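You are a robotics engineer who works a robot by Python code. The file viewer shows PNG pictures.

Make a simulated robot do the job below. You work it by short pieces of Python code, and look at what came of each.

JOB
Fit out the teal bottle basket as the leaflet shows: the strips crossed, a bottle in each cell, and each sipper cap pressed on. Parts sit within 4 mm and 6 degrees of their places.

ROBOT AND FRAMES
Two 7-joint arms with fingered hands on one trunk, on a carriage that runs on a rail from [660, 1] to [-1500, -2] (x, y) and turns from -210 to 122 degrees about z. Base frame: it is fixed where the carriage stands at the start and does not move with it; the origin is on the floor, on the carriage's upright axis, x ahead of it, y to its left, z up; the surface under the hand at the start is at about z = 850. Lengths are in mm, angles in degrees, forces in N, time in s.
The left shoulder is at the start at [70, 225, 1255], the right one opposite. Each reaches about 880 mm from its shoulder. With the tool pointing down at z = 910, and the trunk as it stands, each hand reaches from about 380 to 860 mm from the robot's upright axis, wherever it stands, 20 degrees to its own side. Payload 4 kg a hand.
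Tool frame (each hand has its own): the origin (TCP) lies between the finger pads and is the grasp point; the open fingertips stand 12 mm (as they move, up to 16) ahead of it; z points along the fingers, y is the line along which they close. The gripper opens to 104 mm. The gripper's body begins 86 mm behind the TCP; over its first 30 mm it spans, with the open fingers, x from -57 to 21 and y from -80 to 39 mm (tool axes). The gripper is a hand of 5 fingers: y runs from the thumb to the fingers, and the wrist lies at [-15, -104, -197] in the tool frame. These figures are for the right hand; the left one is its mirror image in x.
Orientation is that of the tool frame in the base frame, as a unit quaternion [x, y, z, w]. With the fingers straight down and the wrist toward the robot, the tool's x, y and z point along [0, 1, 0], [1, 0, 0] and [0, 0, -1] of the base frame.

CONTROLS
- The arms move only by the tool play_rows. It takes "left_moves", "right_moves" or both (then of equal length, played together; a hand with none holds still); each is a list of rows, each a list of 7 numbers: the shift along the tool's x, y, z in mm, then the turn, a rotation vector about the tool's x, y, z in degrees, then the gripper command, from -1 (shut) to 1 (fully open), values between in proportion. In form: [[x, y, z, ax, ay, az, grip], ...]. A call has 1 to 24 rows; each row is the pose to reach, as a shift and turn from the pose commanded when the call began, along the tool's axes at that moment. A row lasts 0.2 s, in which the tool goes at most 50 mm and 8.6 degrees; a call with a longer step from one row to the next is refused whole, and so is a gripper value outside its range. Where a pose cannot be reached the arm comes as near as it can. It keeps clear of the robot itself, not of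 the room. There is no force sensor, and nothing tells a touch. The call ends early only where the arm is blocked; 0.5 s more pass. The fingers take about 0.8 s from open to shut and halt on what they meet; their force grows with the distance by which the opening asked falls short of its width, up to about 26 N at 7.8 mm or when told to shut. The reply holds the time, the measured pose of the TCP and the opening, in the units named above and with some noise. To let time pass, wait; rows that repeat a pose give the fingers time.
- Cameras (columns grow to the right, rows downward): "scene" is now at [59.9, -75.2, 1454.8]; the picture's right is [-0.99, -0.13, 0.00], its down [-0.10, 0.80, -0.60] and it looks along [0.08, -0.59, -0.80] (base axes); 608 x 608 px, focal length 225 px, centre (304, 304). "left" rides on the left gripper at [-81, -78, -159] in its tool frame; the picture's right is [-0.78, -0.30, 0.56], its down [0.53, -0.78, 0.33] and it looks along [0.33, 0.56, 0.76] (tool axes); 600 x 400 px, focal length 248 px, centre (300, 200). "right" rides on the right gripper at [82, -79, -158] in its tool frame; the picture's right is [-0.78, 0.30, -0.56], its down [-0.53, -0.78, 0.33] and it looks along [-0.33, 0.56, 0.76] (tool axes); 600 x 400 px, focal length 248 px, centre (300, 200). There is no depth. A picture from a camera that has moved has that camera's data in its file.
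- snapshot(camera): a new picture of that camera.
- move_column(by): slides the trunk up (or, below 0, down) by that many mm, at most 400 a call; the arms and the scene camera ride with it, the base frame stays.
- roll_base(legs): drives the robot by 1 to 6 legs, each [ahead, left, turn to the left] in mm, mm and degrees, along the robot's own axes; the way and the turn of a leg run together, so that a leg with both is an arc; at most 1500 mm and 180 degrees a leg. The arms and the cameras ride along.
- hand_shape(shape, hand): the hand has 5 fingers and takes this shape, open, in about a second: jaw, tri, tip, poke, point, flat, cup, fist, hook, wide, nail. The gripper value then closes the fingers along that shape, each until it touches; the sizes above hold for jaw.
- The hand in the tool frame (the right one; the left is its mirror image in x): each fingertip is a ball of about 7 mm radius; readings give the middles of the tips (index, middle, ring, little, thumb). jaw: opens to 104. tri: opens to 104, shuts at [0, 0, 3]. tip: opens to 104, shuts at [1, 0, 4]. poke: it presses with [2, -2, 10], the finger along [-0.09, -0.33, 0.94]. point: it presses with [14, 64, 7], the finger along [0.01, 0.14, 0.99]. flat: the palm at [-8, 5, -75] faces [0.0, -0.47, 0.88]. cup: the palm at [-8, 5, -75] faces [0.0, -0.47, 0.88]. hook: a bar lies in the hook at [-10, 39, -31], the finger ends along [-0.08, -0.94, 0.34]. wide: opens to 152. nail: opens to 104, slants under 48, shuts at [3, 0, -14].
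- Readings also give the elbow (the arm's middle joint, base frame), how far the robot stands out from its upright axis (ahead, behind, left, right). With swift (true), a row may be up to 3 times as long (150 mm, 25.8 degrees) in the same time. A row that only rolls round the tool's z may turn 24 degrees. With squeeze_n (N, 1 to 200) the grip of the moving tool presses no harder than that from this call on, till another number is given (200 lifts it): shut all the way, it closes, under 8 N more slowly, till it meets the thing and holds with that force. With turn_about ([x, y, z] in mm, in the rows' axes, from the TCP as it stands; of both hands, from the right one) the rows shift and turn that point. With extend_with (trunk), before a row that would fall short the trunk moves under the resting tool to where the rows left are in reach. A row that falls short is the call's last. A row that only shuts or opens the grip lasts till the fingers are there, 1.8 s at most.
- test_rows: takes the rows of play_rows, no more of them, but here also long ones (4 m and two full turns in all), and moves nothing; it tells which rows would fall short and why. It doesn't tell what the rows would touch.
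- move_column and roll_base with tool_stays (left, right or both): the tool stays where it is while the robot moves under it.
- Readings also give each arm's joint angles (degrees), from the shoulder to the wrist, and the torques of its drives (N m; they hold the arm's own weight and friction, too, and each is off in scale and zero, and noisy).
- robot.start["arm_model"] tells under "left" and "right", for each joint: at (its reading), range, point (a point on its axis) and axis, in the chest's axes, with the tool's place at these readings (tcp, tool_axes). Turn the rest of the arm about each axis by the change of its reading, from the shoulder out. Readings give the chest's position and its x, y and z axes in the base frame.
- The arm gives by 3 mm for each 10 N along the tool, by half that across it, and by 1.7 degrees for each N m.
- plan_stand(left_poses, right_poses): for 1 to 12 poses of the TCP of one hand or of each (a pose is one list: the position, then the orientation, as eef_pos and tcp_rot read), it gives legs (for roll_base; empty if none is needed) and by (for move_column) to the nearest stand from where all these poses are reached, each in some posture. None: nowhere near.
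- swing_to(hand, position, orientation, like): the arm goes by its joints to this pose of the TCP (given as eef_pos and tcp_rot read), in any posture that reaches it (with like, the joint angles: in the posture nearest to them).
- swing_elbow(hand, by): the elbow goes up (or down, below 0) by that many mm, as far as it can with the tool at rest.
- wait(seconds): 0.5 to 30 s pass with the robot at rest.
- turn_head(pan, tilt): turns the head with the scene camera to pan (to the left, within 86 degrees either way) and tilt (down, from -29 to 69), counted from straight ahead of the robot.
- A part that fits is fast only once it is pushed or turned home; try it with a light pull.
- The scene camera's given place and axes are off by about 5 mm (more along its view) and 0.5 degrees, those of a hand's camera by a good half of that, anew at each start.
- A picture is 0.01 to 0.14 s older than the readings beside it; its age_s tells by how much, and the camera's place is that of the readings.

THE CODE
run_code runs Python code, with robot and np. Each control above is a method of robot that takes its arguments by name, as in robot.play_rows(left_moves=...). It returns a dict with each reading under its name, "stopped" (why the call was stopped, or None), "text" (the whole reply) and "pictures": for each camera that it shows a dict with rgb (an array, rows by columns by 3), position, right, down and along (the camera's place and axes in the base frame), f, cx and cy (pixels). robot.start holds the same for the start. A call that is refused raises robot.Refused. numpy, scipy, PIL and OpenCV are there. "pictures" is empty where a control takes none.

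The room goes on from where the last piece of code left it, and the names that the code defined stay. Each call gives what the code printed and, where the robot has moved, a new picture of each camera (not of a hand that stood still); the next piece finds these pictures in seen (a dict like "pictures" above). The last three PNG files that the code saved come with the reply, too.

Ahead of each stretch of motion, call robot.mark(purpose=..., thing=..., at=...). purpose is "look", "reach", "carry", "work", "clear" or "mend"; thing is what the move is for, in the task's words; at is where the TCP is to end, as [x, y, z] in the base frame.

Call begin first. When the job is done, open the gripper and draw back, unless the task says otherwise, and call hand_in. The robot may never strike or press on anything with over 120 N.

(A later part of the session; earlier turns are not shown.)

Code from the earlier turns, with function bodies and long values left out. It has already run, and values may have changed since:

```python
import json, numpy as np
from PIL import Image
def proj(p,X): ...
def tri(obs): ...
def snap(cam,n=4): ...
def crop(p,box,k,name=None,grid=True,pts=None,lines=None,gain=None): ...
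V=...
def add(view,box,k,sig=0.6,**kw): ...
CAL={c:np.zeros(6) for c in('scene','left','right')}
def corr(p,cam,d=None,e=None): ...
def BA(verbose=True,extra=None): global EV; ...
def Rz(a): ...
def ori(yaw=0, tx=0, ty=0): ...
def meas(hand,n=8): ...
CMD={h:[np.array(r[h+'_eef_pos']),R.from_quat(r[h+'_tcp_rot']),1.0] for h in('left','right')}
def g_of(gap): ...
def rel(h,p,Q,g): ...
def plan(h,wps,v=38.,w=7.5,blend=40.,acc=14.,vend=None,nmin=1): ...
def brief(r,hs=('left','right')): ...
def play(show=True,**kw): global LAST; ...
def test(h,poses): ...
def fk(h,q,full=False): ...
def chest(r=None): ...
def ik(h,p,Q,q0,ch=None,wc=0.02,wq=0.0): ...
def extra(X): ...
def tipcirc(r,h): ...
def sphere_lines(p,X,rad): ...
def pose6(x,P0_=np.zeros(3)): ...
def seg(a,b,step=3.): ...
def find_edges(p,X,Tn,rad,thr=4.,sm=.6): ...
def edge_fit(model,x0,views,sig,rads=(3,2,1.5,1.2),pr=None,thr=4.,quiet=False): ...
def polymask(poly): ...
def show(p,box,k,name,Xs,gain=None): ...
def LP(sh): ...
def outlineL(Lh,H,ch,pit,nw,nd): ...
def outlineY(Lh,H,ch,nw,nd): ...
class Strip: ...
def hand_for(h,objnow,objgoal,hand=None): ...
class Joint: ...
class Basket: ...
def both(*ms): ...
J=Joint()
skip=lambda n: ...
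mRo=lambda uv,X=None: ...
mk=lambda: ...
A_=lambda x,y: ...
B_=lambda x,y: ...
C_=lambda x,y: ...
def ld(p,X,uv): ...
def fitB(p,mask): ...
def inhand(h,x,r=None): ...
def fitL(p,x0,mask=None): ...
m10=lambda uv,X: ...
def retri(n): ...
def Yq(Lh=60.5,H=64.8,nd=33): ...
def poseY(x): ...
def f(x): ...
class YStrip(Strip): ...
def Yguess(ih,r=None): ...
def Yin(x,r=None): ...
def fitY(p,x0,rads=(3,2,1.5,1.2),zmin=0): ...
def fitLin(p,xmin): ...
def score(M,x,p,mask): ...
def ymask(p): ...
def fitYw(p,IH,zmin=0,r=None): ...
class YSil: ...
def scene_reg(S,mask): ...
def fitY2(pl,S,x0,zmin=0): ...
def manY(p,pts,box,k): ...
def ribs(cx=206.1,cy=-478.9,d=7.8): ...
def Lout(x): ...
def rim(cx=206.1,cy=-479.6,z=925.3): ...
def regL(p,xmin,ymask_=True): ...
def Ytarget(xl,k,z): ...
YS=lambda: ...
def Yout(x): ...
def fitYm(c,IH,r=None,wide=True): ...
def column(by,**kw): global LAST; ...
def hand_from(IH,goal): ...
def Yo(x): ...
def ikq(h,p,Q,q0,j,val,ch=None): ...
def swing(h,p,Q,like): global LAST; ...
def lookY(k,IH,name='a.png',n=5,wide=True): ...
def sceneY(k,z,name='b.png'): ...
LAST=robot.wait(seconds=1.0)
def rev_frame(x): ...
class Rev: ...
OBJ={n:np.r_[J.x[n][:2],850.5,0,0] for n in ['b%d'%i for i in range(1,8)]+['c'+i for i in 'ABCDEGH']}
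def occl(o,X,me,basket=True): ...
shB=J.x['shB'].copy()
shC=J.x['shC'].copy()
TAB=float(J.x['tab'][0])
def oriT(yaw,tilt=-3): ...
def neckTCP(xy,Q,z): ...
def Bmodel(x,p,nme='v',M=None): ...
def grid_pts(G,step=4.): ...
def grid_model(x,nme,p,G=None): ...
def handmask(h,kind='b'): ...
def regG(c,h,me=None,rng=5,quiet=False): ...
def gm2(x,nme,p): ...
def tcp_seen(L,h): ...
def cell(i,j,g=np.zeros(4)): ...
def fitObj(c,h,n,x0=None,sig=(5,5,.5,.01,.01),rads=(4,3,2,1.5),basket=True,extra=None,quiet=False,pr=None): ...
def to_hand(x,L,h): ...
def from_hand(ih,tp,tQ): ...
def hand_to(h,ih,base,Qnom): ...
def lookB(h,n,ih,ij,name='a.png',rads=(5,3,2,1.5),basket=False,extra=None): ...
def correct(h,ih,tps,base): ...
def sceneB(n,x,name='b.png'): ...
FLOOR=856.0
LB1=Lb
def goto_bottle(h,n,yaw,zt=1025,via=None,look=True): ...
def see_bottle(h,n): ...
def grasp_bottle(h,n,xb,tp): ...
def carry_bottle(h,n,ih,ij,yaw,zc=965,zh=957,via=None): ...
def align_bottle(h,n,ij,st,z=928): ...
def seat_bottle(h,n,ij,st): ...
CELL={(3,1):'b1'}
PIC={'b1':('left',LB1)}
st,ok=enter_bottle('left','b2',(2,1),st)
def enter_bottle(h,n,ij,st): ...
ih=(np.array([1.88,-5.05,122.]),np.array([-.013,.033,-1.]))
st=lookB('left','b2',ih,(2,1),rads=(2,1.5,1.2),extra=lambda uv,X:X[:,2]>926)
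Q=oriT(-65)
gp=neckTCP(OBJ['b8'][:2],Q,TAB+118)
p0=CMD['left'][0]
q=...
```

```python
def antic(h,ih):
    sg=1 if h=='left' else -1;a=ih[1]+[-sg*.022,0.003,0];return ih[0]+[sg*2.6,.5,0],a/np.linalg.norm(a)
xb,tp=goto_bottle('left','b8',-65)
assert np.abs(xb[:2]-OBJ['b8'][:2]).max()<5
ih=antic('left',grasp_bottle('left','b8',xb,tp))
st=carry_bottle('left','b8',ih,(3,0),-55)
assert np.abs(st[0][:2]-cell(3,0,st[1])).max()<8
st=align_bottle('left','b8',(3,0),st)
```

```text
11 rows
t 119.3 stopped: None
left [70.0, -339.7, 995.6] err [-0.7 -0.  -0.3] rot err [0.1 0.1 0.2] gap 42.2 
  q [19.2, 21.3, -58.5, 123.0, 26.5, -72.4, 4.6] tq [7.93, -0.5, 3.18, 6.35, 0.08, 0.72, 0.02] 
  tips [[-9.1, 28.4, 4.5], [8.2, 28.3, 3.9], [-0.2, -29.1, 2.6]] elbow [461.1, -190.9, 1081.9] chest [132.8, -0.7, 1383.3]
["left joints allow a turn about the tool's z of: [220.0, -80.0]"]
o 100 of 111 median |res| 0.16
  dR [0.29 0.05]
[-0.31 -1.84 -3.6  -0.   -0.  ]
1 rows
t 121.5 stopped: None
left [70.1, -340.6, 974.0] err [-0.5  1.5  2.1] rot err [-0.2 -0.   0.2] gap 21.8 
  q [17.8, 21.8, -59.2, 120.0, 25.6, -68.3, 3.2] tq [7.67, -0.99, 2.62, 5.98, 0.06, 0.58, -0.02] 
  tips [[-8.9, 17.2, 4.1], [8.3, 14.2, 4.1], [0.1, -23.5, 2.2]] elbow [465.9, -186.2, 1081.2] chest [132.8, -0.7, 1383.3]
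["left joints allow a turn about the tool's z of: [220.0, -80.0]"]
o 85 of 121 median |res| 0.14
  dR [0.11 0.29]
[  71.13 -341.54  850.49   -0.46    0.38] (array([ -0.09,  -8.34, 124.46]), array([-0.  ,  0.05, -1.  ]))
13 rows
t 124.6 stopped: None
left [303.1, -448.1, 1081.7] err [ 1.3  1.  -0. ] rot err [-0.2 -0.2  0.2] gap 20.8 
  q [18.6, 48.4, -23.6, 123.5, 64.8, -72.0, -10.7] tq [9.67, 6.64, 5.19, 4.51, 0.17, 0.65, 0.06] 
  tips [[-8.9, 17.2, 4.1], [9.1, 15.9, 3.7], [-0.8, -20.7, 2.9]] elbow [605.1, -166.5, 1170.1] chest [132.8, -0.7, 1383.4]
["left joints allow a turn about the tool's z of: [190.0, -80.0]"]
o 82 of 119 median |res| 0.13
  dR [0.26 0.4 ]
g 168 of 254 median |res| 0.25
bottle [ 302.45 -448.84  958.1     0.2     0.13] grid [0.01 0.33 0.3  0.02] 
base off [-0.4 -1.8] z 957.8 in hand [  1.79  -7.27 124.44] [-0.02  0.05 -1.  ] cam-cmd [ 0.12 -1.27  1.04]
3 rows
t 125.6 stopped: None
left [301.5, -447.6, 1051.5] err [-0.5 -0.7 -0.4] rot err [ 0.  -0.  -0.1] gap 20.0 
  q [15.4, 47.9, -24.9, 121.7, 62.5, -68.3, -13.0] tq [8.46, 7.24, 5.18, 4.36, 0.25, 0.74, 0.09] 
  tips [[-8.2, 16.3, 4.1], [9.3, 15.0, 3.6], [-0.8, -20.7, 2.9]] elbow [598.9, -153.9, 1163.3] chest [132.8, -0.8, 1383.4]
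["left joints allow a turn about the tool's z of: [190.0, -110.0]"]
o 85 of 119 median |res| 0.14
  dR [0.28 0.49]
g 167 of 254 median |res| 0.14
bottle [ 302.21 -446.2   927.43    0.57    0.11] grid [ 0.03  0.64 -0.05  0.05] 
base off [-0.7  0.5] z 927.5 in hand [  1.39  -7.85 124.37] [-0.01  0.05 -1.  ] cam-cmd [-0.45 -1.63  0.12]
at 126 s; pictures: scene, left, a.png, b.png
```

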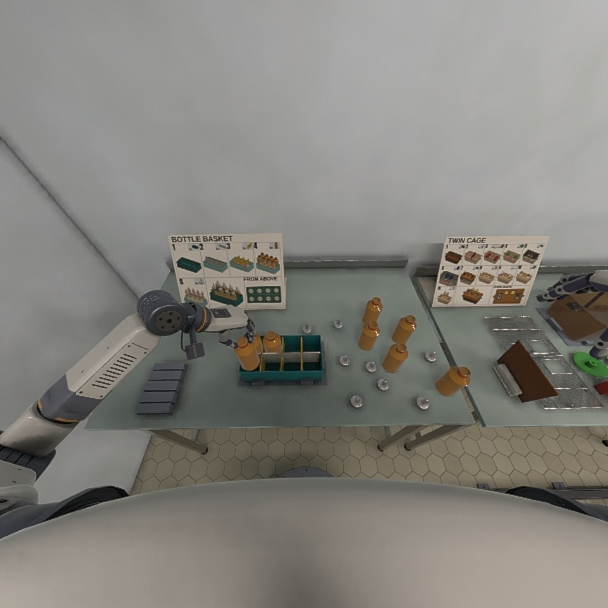

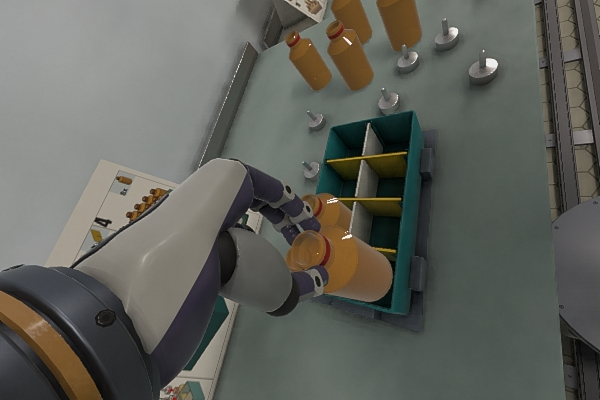

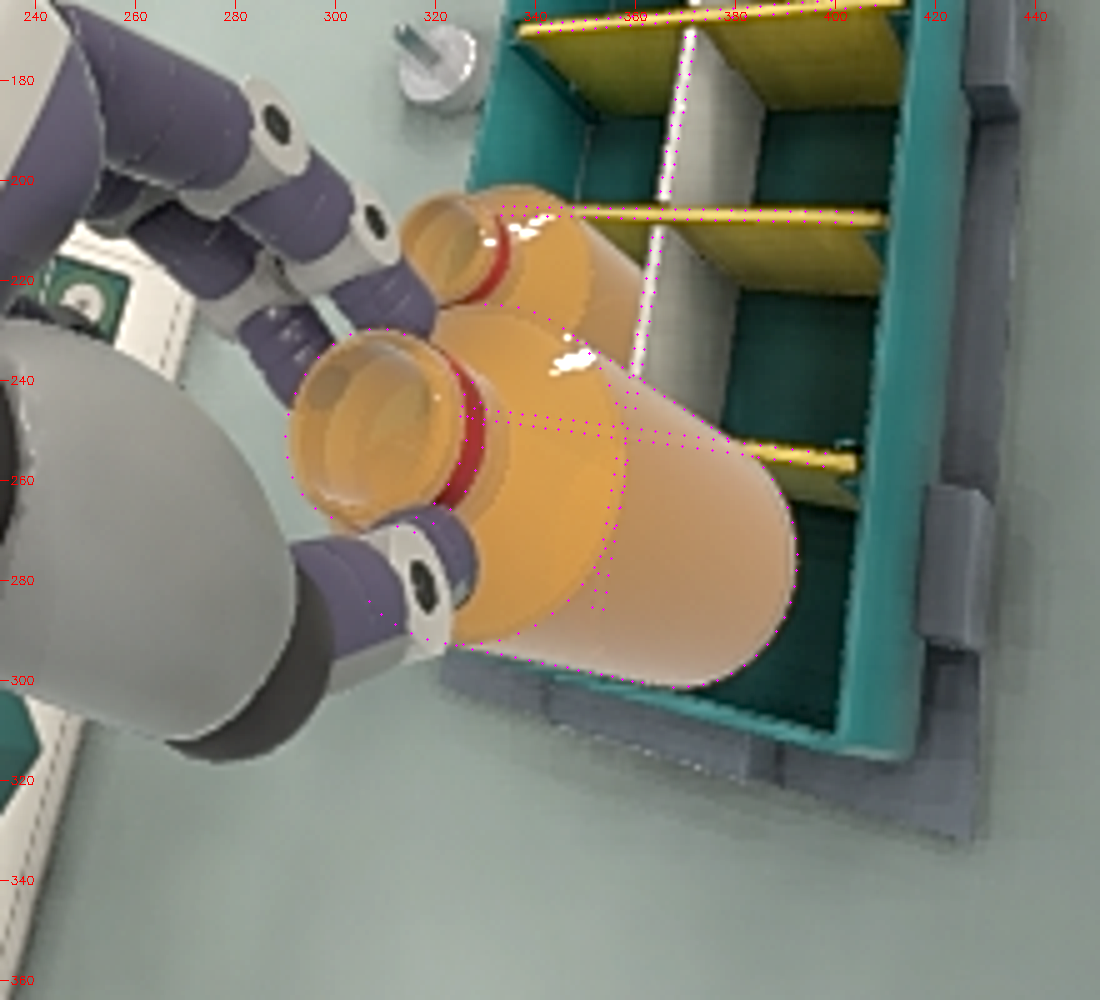

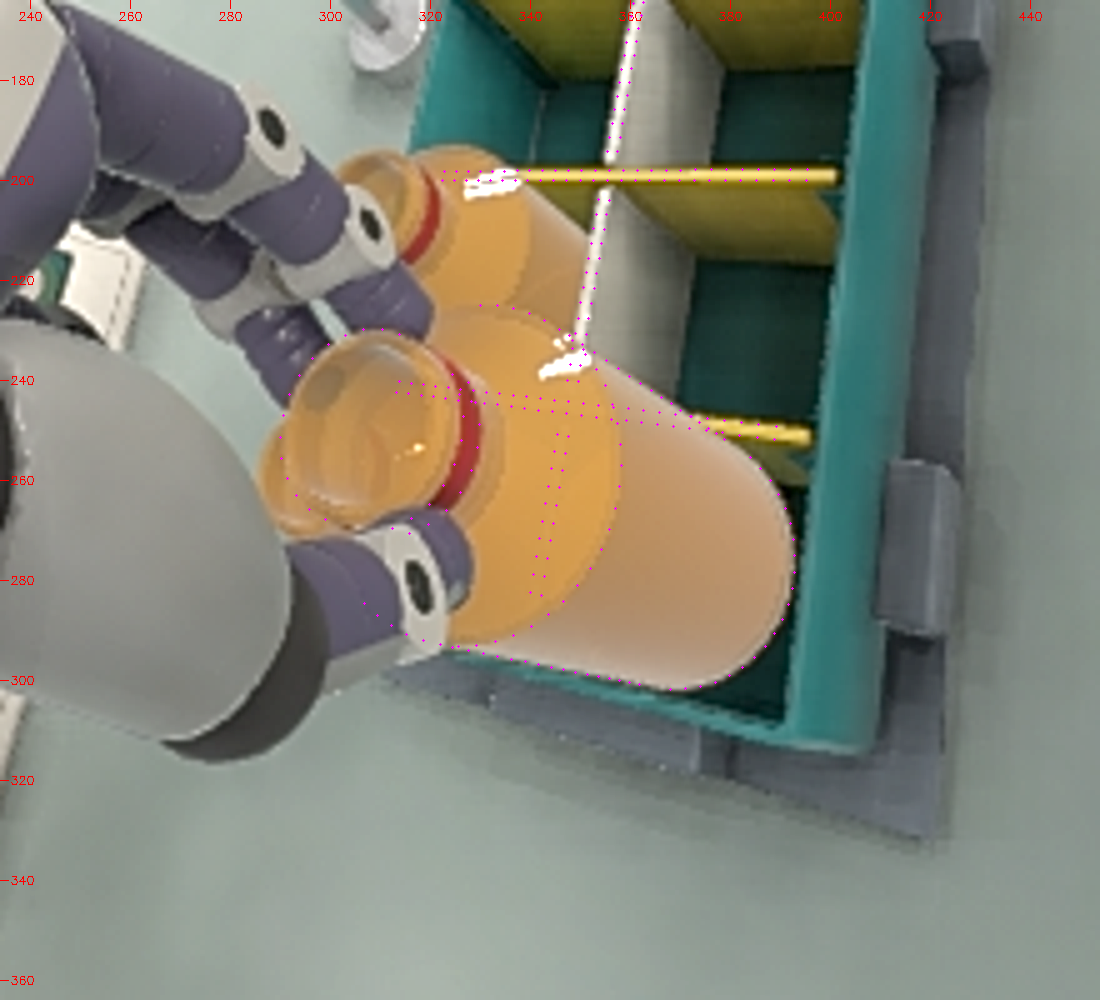

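```python
st,ok=enter_bottle('left','b8',(3,0),st)
if ok: seat_bottle('left','b8',(3,0),st)
```

```text
3 rows
t 126.5 stopped: None
left [302.3, -446.1, 1038.3] err [-0.2  0.1 -0.1] rot err [0.2 0.  0.1] gap 20.0 
  q [13.9, 47.7, -25.4, 120.9, 61.3, -66.2, -14.2] tq [8.5, 7.27, 5.03, 4.53, 0.27, 0.75, -0.04] 
  tips [[-8.2, 16.3, 4.1], [9.3, 15.0, 3.6], [-0.8, -20.7, 2.9]] elbow [598.8, -150.7, 1158.7] chest [132.8, -0.9, 1383.4]
["left joints allow a turn about the tool's z of: [190.0, -120.0]"]
o 60 of 119 median |res| 0.18
  dR [0.31 0.45]
g 170 of 254 median |res| 0.24
bottle [ 302.13 -447.35  915.32   -0.17   -0.01] grid [-0.84  0.58 -0.02 -0.  ] 
base off [ 0.1 -0.5] z 915.3 in hand [  1.86  -7.72 124.3 ] [-0.02  0.05 -1.  ] cam-cmd [-1.24 -1.98  1.42]
entered True -0.1462733801538434
6 rows
t 128.0 stopped: None
left [301.2, -445.9, 979.9] err [-1.2  0.1  0.8] rot err [ 0.  -0.   0.1] gap 20.0 
  q [9.6, 45.6, -28.1, 114.9, 58.2, -59.1, -19.6] tq [7.71, 7.25, 4.88, 5.25, 0.35, 0.53, 0.04] 
  tips [[-8.2, 16.3, 4.1], [9.3, 15.0, 3.6], [-0.8, -20.7, 2.9]] elbow [592.3, -134.6, 1147.8] chest [132.8, -0.7, 1383.4]
["left joints allow a turn about the tool's z of: [190.0, -130.0]"]
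g 166 of 254 median |res| 0.14
o 40 of 119 median |res| 0.2
  dR [0.18 0.41]
stands off [-0.52 -0.06]
at 130 s; pictures: scene, left, a.png, c.png
```

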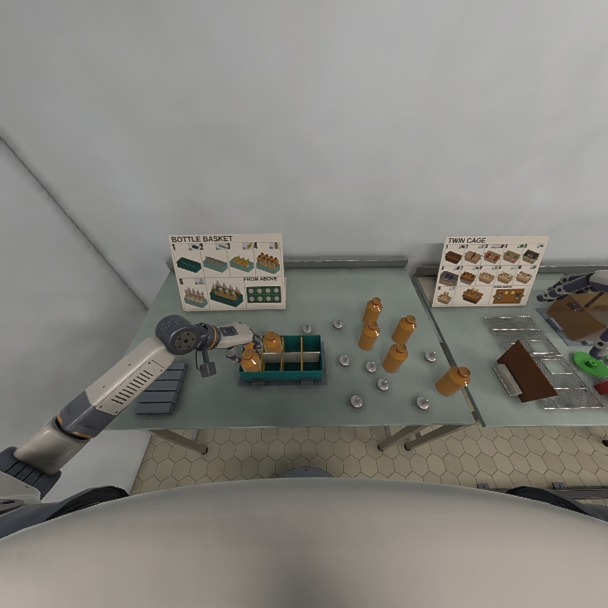

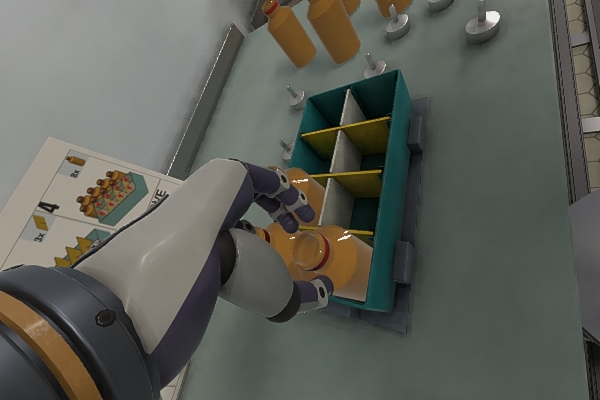

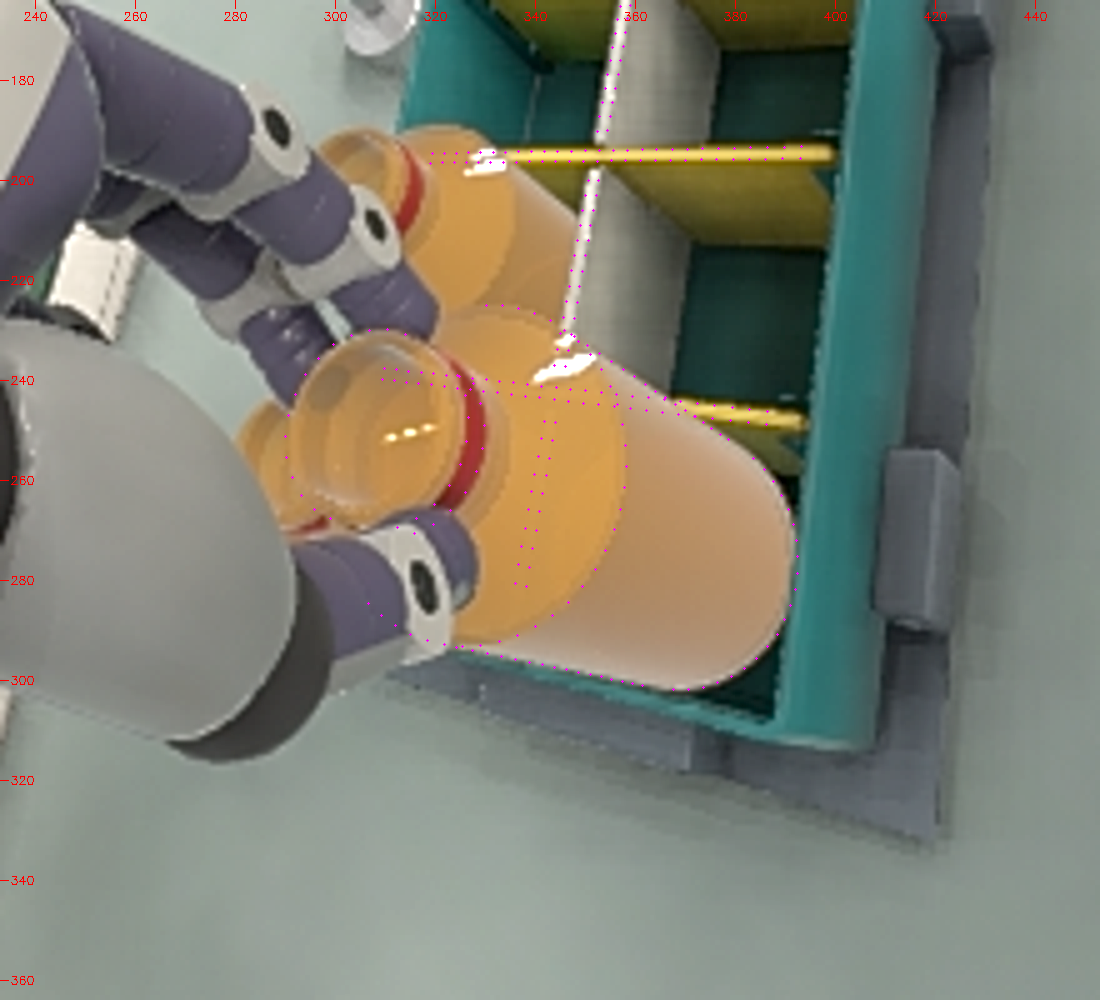

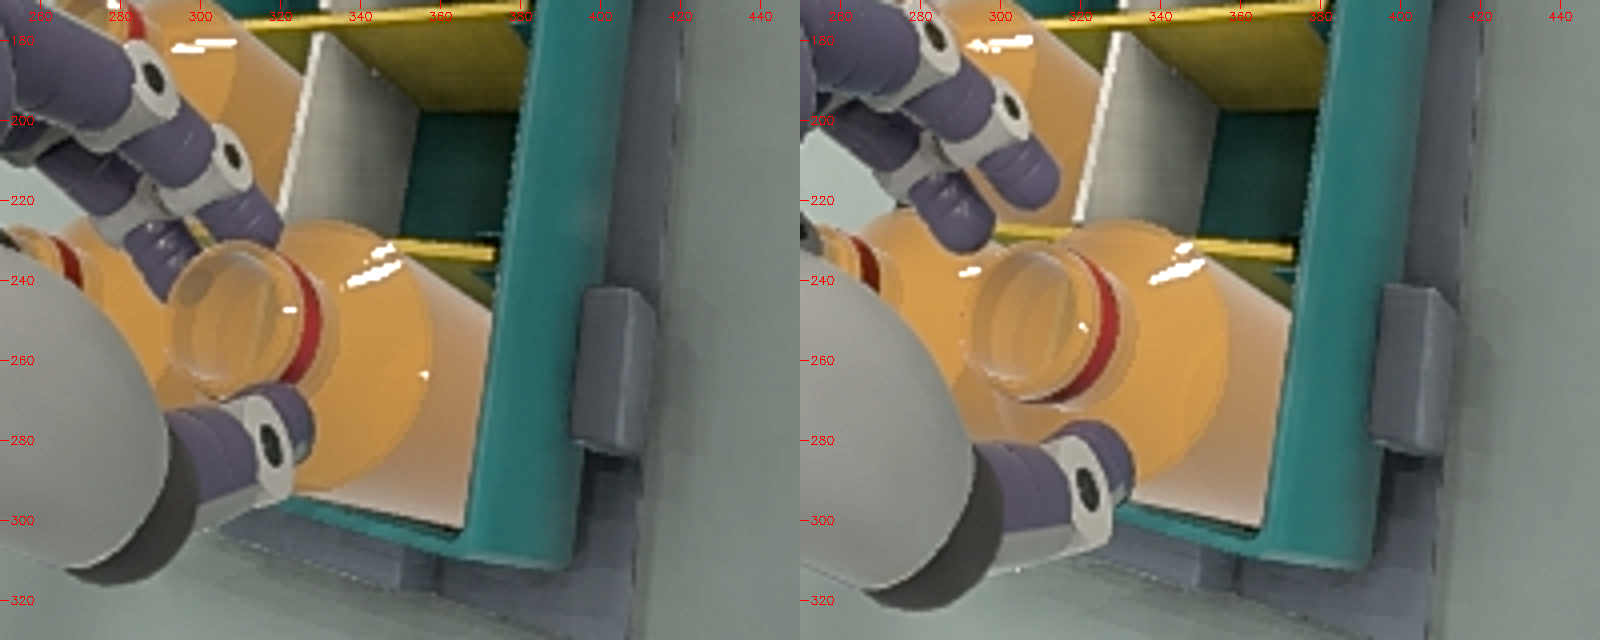

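```python
Q=oriT(25);gp=neckTCP(OBJ['b4'][:2],Q,TAB+118)
robot.mark(purpose="reach",thing="bottle",at=gp.tolist())
LAST=robot.hand_shape(shape='tri',hand='right')
CMD['right']=[np.array([-326.8,-351.3,1260.2]),ori(-0.8),1.0];print(LAST['right_eef_pos'])
p0=CMD['left'][0]
pl=plan('left',[([p0[0],p0[1],1030],None,None,25),([470,-470,1030],oriT(-90,0),None,30)],blend=25)
pr=plan('right',[([gp[0]-5,gp[1]+4,1040],Q,g_of(42),42),(gp+[0,0,24],Q,g_of(42),18)],blend=22)
r=play(left=pl,right=pr)
xb,tp=see_bottle('right','b4')
```

```text
[-328.4, -351.4, 1261.3]
14 rows
t 133.7 stopped: None
left [470.1, -468.3, 1029.1] err [ 0.1  1.7 -0.9] rot err [-0.2  0.2  0.3] gap 42.6 
  q [22.9, 56.7, -22.5, 91.0, 95.5, -84.8, -76.3] tq [9.76, 11.3, 5.85, 3.17, 0.84, 0.04, 0.05] 
  tips [[-9.3, 29.5, 3.6], [8.9, 28.3, 4.4], [0.1, -28.8, 2.7]] elbow [633.7, -170.1, 1213.3] chest [132.8, -0.6, 1383.5]
right [-91.6, -547.4, 996.7] err [ 0.9 -0.3  0.8] rot err [ 0.   0.2 -0. ] gap 41.4 
  q [19.8, 39.4, -28.0, 104.9, 40.2, -62.2, 6.5] tq [8.94, 5.68, 7.55, 4.96, -0.13, 0.96, 0.21] 
  tips [[9.0, 28.3, 3.8], [-9.0, 27.9, 4.0], [1.1, -28.8, 2.9]] elbow [-303.1, -173.3, 1136.3] chest [132.8, -0.6, 1383.5]
["left joints allow a turn about the tool's z of: [120.0, -150.0]", "right joints allow a turn about the tool's z of: [120.0, -180.0]"]
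o 96 of 112 median |res| 0.13
  dR [0.2  0.36]
[ 1.15 -1.58 -3.66 -0.    0.  ]
at 134 s; pictures: scene, right, left, a.png
```

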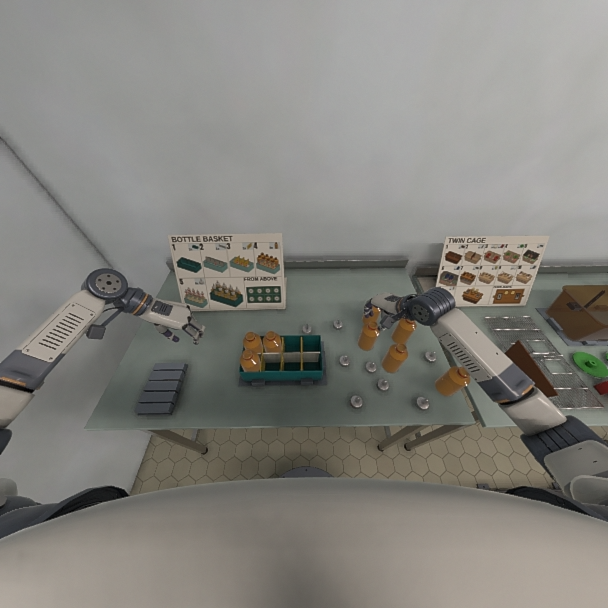

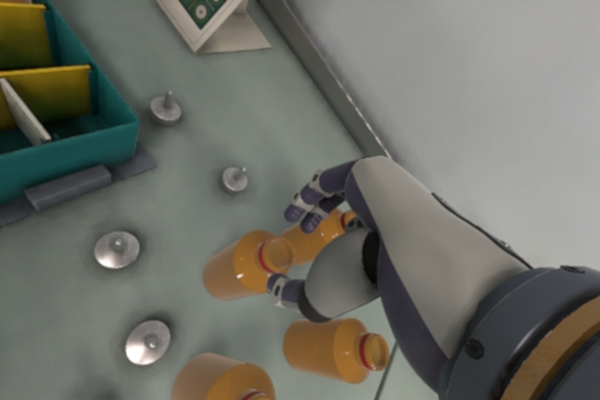

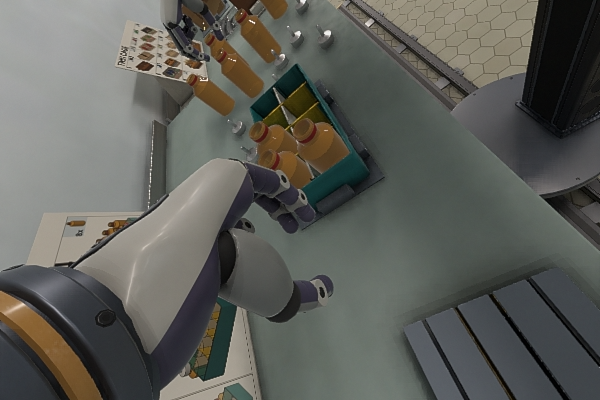

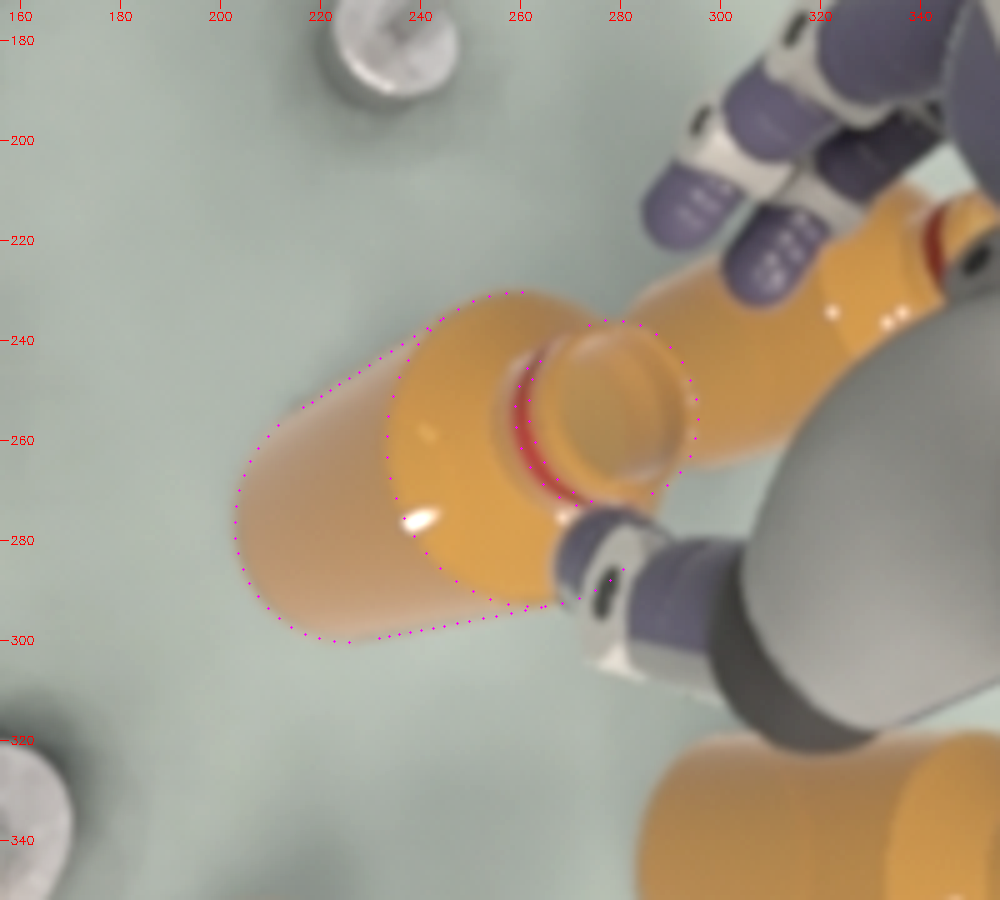

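```python
R4=snap('right',6);V['R4']=('right',R4);L23=snap('left',6);V['L23']=('left',L23);S23=snap('scene',6);V['S23']=('scene',S23)
OBJ0={n:np.r_[J.x['o'+n],TAB,0,0] for n in OBJ}
for e in J.edges:   # freeze the masks of the earlier views, taken before the bottles moved
    if e['od'][0].startswith('o') and 'frozen' not in e:
        e['frozen']=True;e['mask']=(lambda ok:lambda uv,X:ok)(e['ok'].copy())
def addview(v,names,mk_):
    p=corr(V[v][1],V[v][0])
    for n in names:
        x=OBJ[n];M=Rev(n[0],2.);mdl=(lambda M:lambda x,nme,p:M(np.r_[x[:3],0,0,x[3:]],nme,p))(M)
        c_=x[:3]+[0,0,60 if n[0]=='b' else 15];uv=proj(p,c_);H,W=p['rgb'].shape[:2]
        if (c_-p['position'])@p['along']<50 or not(0<uv[0]<W and 0<uv[1]<H): continue
        X,_=M(np.r_[x,shB if n[0]=='b' else shC],v,p);ok=occl(p['position'],X,n)&(mk_(proj(p,X),X) if mk_ else True)
        J.edge(v,mdl,['o'+n,'tab','sh'+n[0].upper()],(lambda ok:lambda uv,X:ok)(ok),sig=.45,thr=5);J.edges[-1]['frozen']=True
ontab=[n for n in OBJ if n not in CELL.values()]
addview('R4',ontab,handmask('right'));addview('L23',['b3','b4','b6','cA','cB','cC','cE','cF','cH'],handmask('left'))
J.pr['eR4']=J.pr['eL23']=(np.zeros(6),np.array([.8,.8,.8,.12,.12,.12]))
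J.solve(rads=(2.5,1.5,1.2),its=2,quiet=True)
for n in['cscene','cleft','cright','eR4','eR2','eR1','tab','shB','shC','ob4','ob6']: print(n,J.x[n],J.sd[n])
J.show('R4',(80,80,400,400),4,'a.png',1.3)
T=tipcirc(LAST,'right');cc=corr(R4,'right',J.x['cright']);tpp,tQ=tcp_seen(R4,'right');T=[tpp+tQ.apply(t) for t in LAST['right_fingertips']]
crop(cc,(250,170,350,320),7,'b.png',lines=[sphere_lines(cc,T[i],7) for i in(0,1,4)],gain=1.4)
cc=corr(L23,'left',J.x['cleft']);tpp,tQ=tcp_seen(L23,'left');T=[tpp+tQ.apply(t) for t in LAST['left_fingertips']]
crop(cc,(250,170,350,320),7,'c.png',lines=[sphere_lines(cc,T[i],7) for i in(0,1,4)],gain=1.4);
```

```text
cscene [-7.05  5.54  5.56  0.13 -0.3   0.08] [0.65 0.95 0.91 0.06 0.06 0.05]
cleft [-0.47 -1.46  0.32  0.05 -0.41  0.37] [0.66 0.48 0.79 0.04 0.04 0.04]
cright [ 3.86 -2.62  2.95 -0.29 -0.19 -0.13] [0.73 0.59 0.89 0.05 0.05 0.05]
eR4 [ 1.73  0.31 -1.38 -0.05 -0.02  0.08] [0.4  0.4  0.36 0.05 0.06 0.04]
eR2 [-0.29 -0.52  0.01 -0.01 -0.02  0.04] [0.32 0.33 0.33 0.04 0.04 0.03]
eR1 [-0.14  0.24  0.6  -0.02  0.02 -0.02] [0.34 0.35 0.34 0.04 0.04 0.04]
tab [850.25] [1.06]
shB [ 28.03  93.66  13.86 110.   125.68 113.81 120.46] [0.03 0.11 0.07 0.1  0.15 0.16 0.17]
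shC [17.22 15.17  3.92 47.97] [0.03 0.1  0.05 3.  ]
ob4 [ -92.28 -547.66] [0.39 0.39]
ob6 [-160.87 -463.08] [0.4 0.4]
at 134 s; pictures: a.png, b.png, c.png
```

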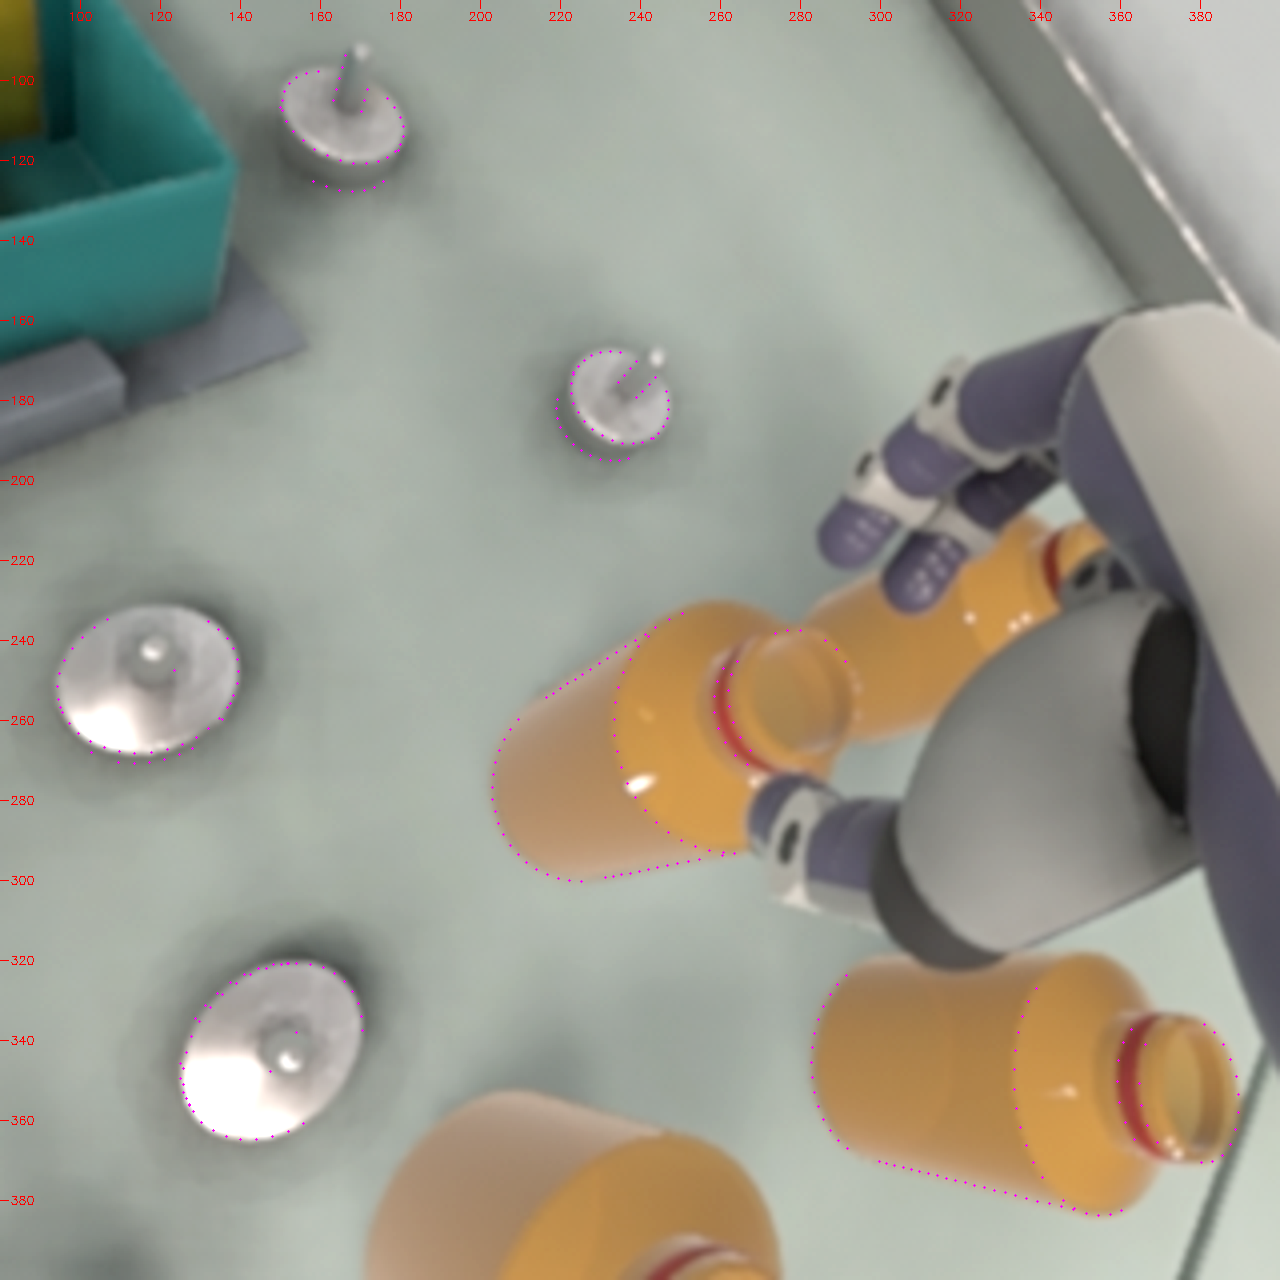

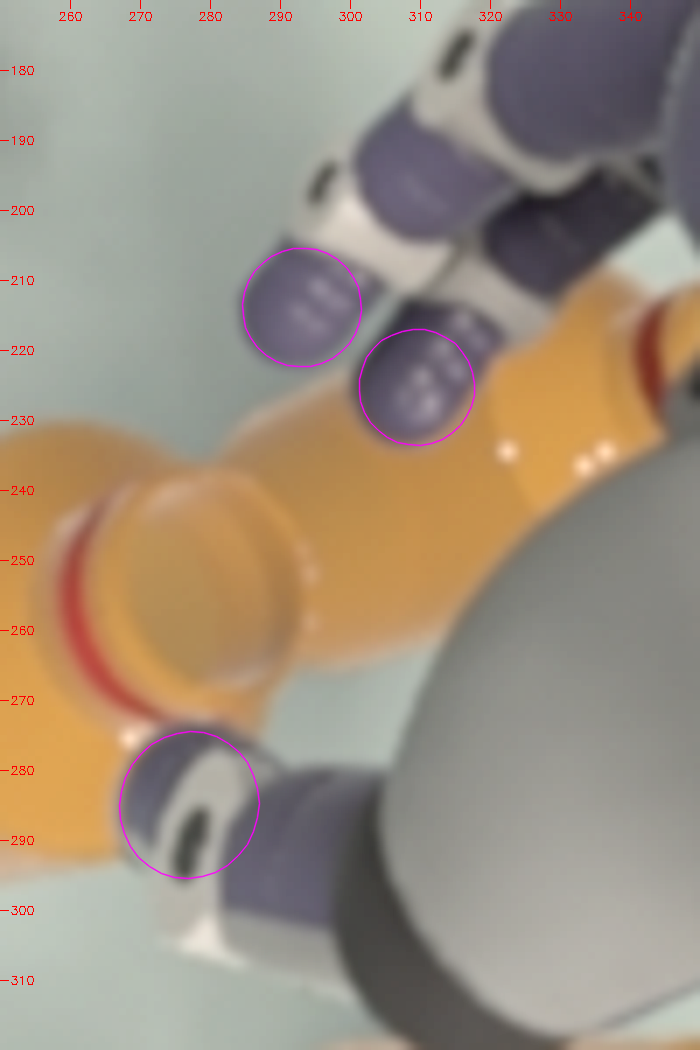

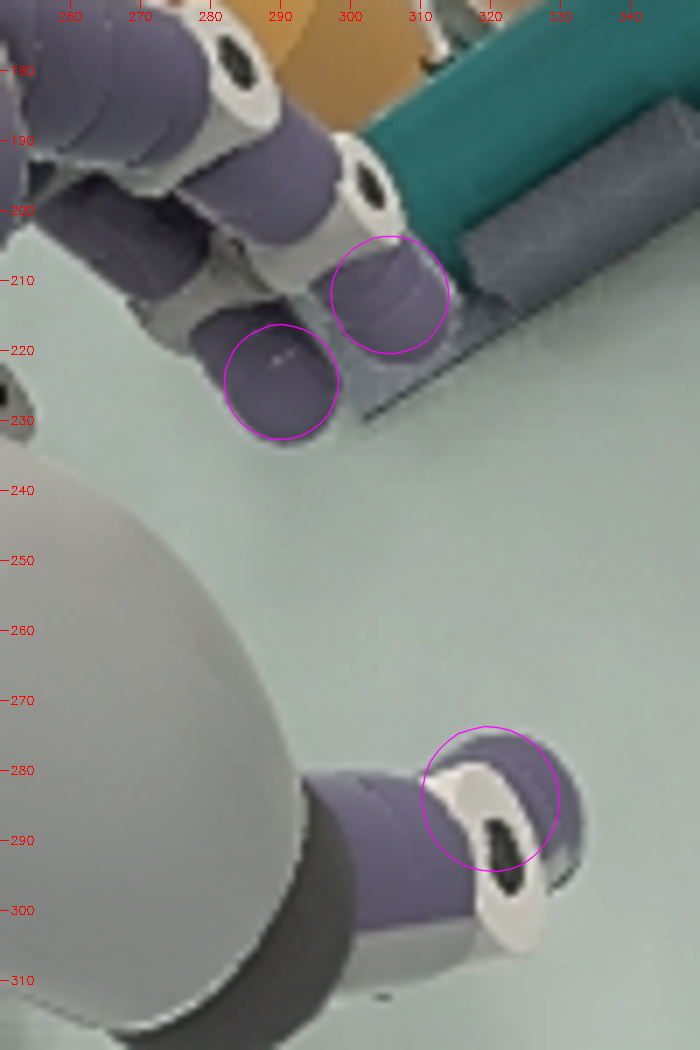

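```python
for c_ in CAL: CAL[c_]=J.x['c'+c_].copy()
for n in ontab: OBJ[n]=np.r_[J.x['o'+n],TAB,0,0]
shC=J.x['shC'].copy()
def see_bottle(h,n):
    L=snap(h,5);c=corr(L,h);xb,XB=fitObj(c,h,n,sig=(5,5,.02,.01,.01));print(xb-OBJ[n]);tp,_=tcp_seen(L,h)
    uv=proj(c,xb[:3]+[0,0,80]);show(c,(int(uv[0]-100),int(uv[1]-90),int(uv[0]+100),int(uv[1]+90)),5,'a.png',[XB],1.3)
    return xb,tp
xb,tp=see_bottle('right','b4')
assert np.abs(xb[:2]-OBJ['b4'][:2]).max()<5
ih=antic('right',grasp_bottle('right','b4',xb,tp))
st=carry_bottle('right','b4',ih,(2,0),45)
assert np.abs(st[0][:2]-cell(2,0,st[1])).max()<8
```

```text
o 93 of 112 median |res| 0.23
  dR [-0.27  0.27]
[ 1.46  0.02 -0.   -0.    0.  ]
1 rows
t 136.0 stopped: None
right [-93.1, -548.0, 972.4] err [-0.1 -0.3  0.5] rot err [0.  0.1 0.2] gap 23.8 
  q [18.5, 38.4, -28.8, 102.2, 39.2, -58.9, 5.2] tq [8.91, 6.16, 7.62, 4.5, -0.01, 0.9, 0.12] 
  tips [[8.8, 16.6, 3.4], [-9.2, 19.8, 3.8], [0.4, -22.9, 2.7]] elbow [-298.8, -168.3, 1130.4] chest [132.9, -0.7, 1383.5]
["right joints allow a turn about the tool's z of: [130.0, -180.0]"]
o 84 of 121 median |res| 0.13
  dR [0.07 0.44]
[ -92.4  -549.64  850.47   -0.36   -0.07] (array([ -0.42,  -5.67, 122.75]), array([-0.  ,  0.04, -1.  ]))
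15 rows
t 139.5 stopped: None
right [241.8, -447.2, 1081.4] err [ 2.7 -0.5  1.5] rot err [-0.2  0.1 -0.1] gap 22.4 
  q [35.8, 5.3, -55.5, 110.4, 22.9, -85.3, 22.3] tq [9.32, -3.85, 6.44, 5.28, -0.26, 1.12, 0.09] 
  tips [[8.4, 16.8, 2.7], [-8.9, 17.5, 4.2], [0.3, -19.4, 2.3]] elbow [-110.6, -273.9, 1116.6] chest [132.4, -0.8, 1383.5]
["right joints allow a turn about the tool's z of: [50.0, -200.0]"]
o 81 of 121 median |res| 0.18
  dR [0.2  0.64]
g 101 of 254 median |res| 0.38
bottle [ 244.98 -444.82  957.79    1.42   -2.03] grid [ 0.1  -1.19 -0.49 -0.01] 
base off [5.7 3.8] z 958.3 in hand [  1.62  -3.8  122.84] [-0.02  0.04 -1.  ] cam-cmd [1.52 0.77 0.73]
at 139 s; pictures: scene, right, a.png
```

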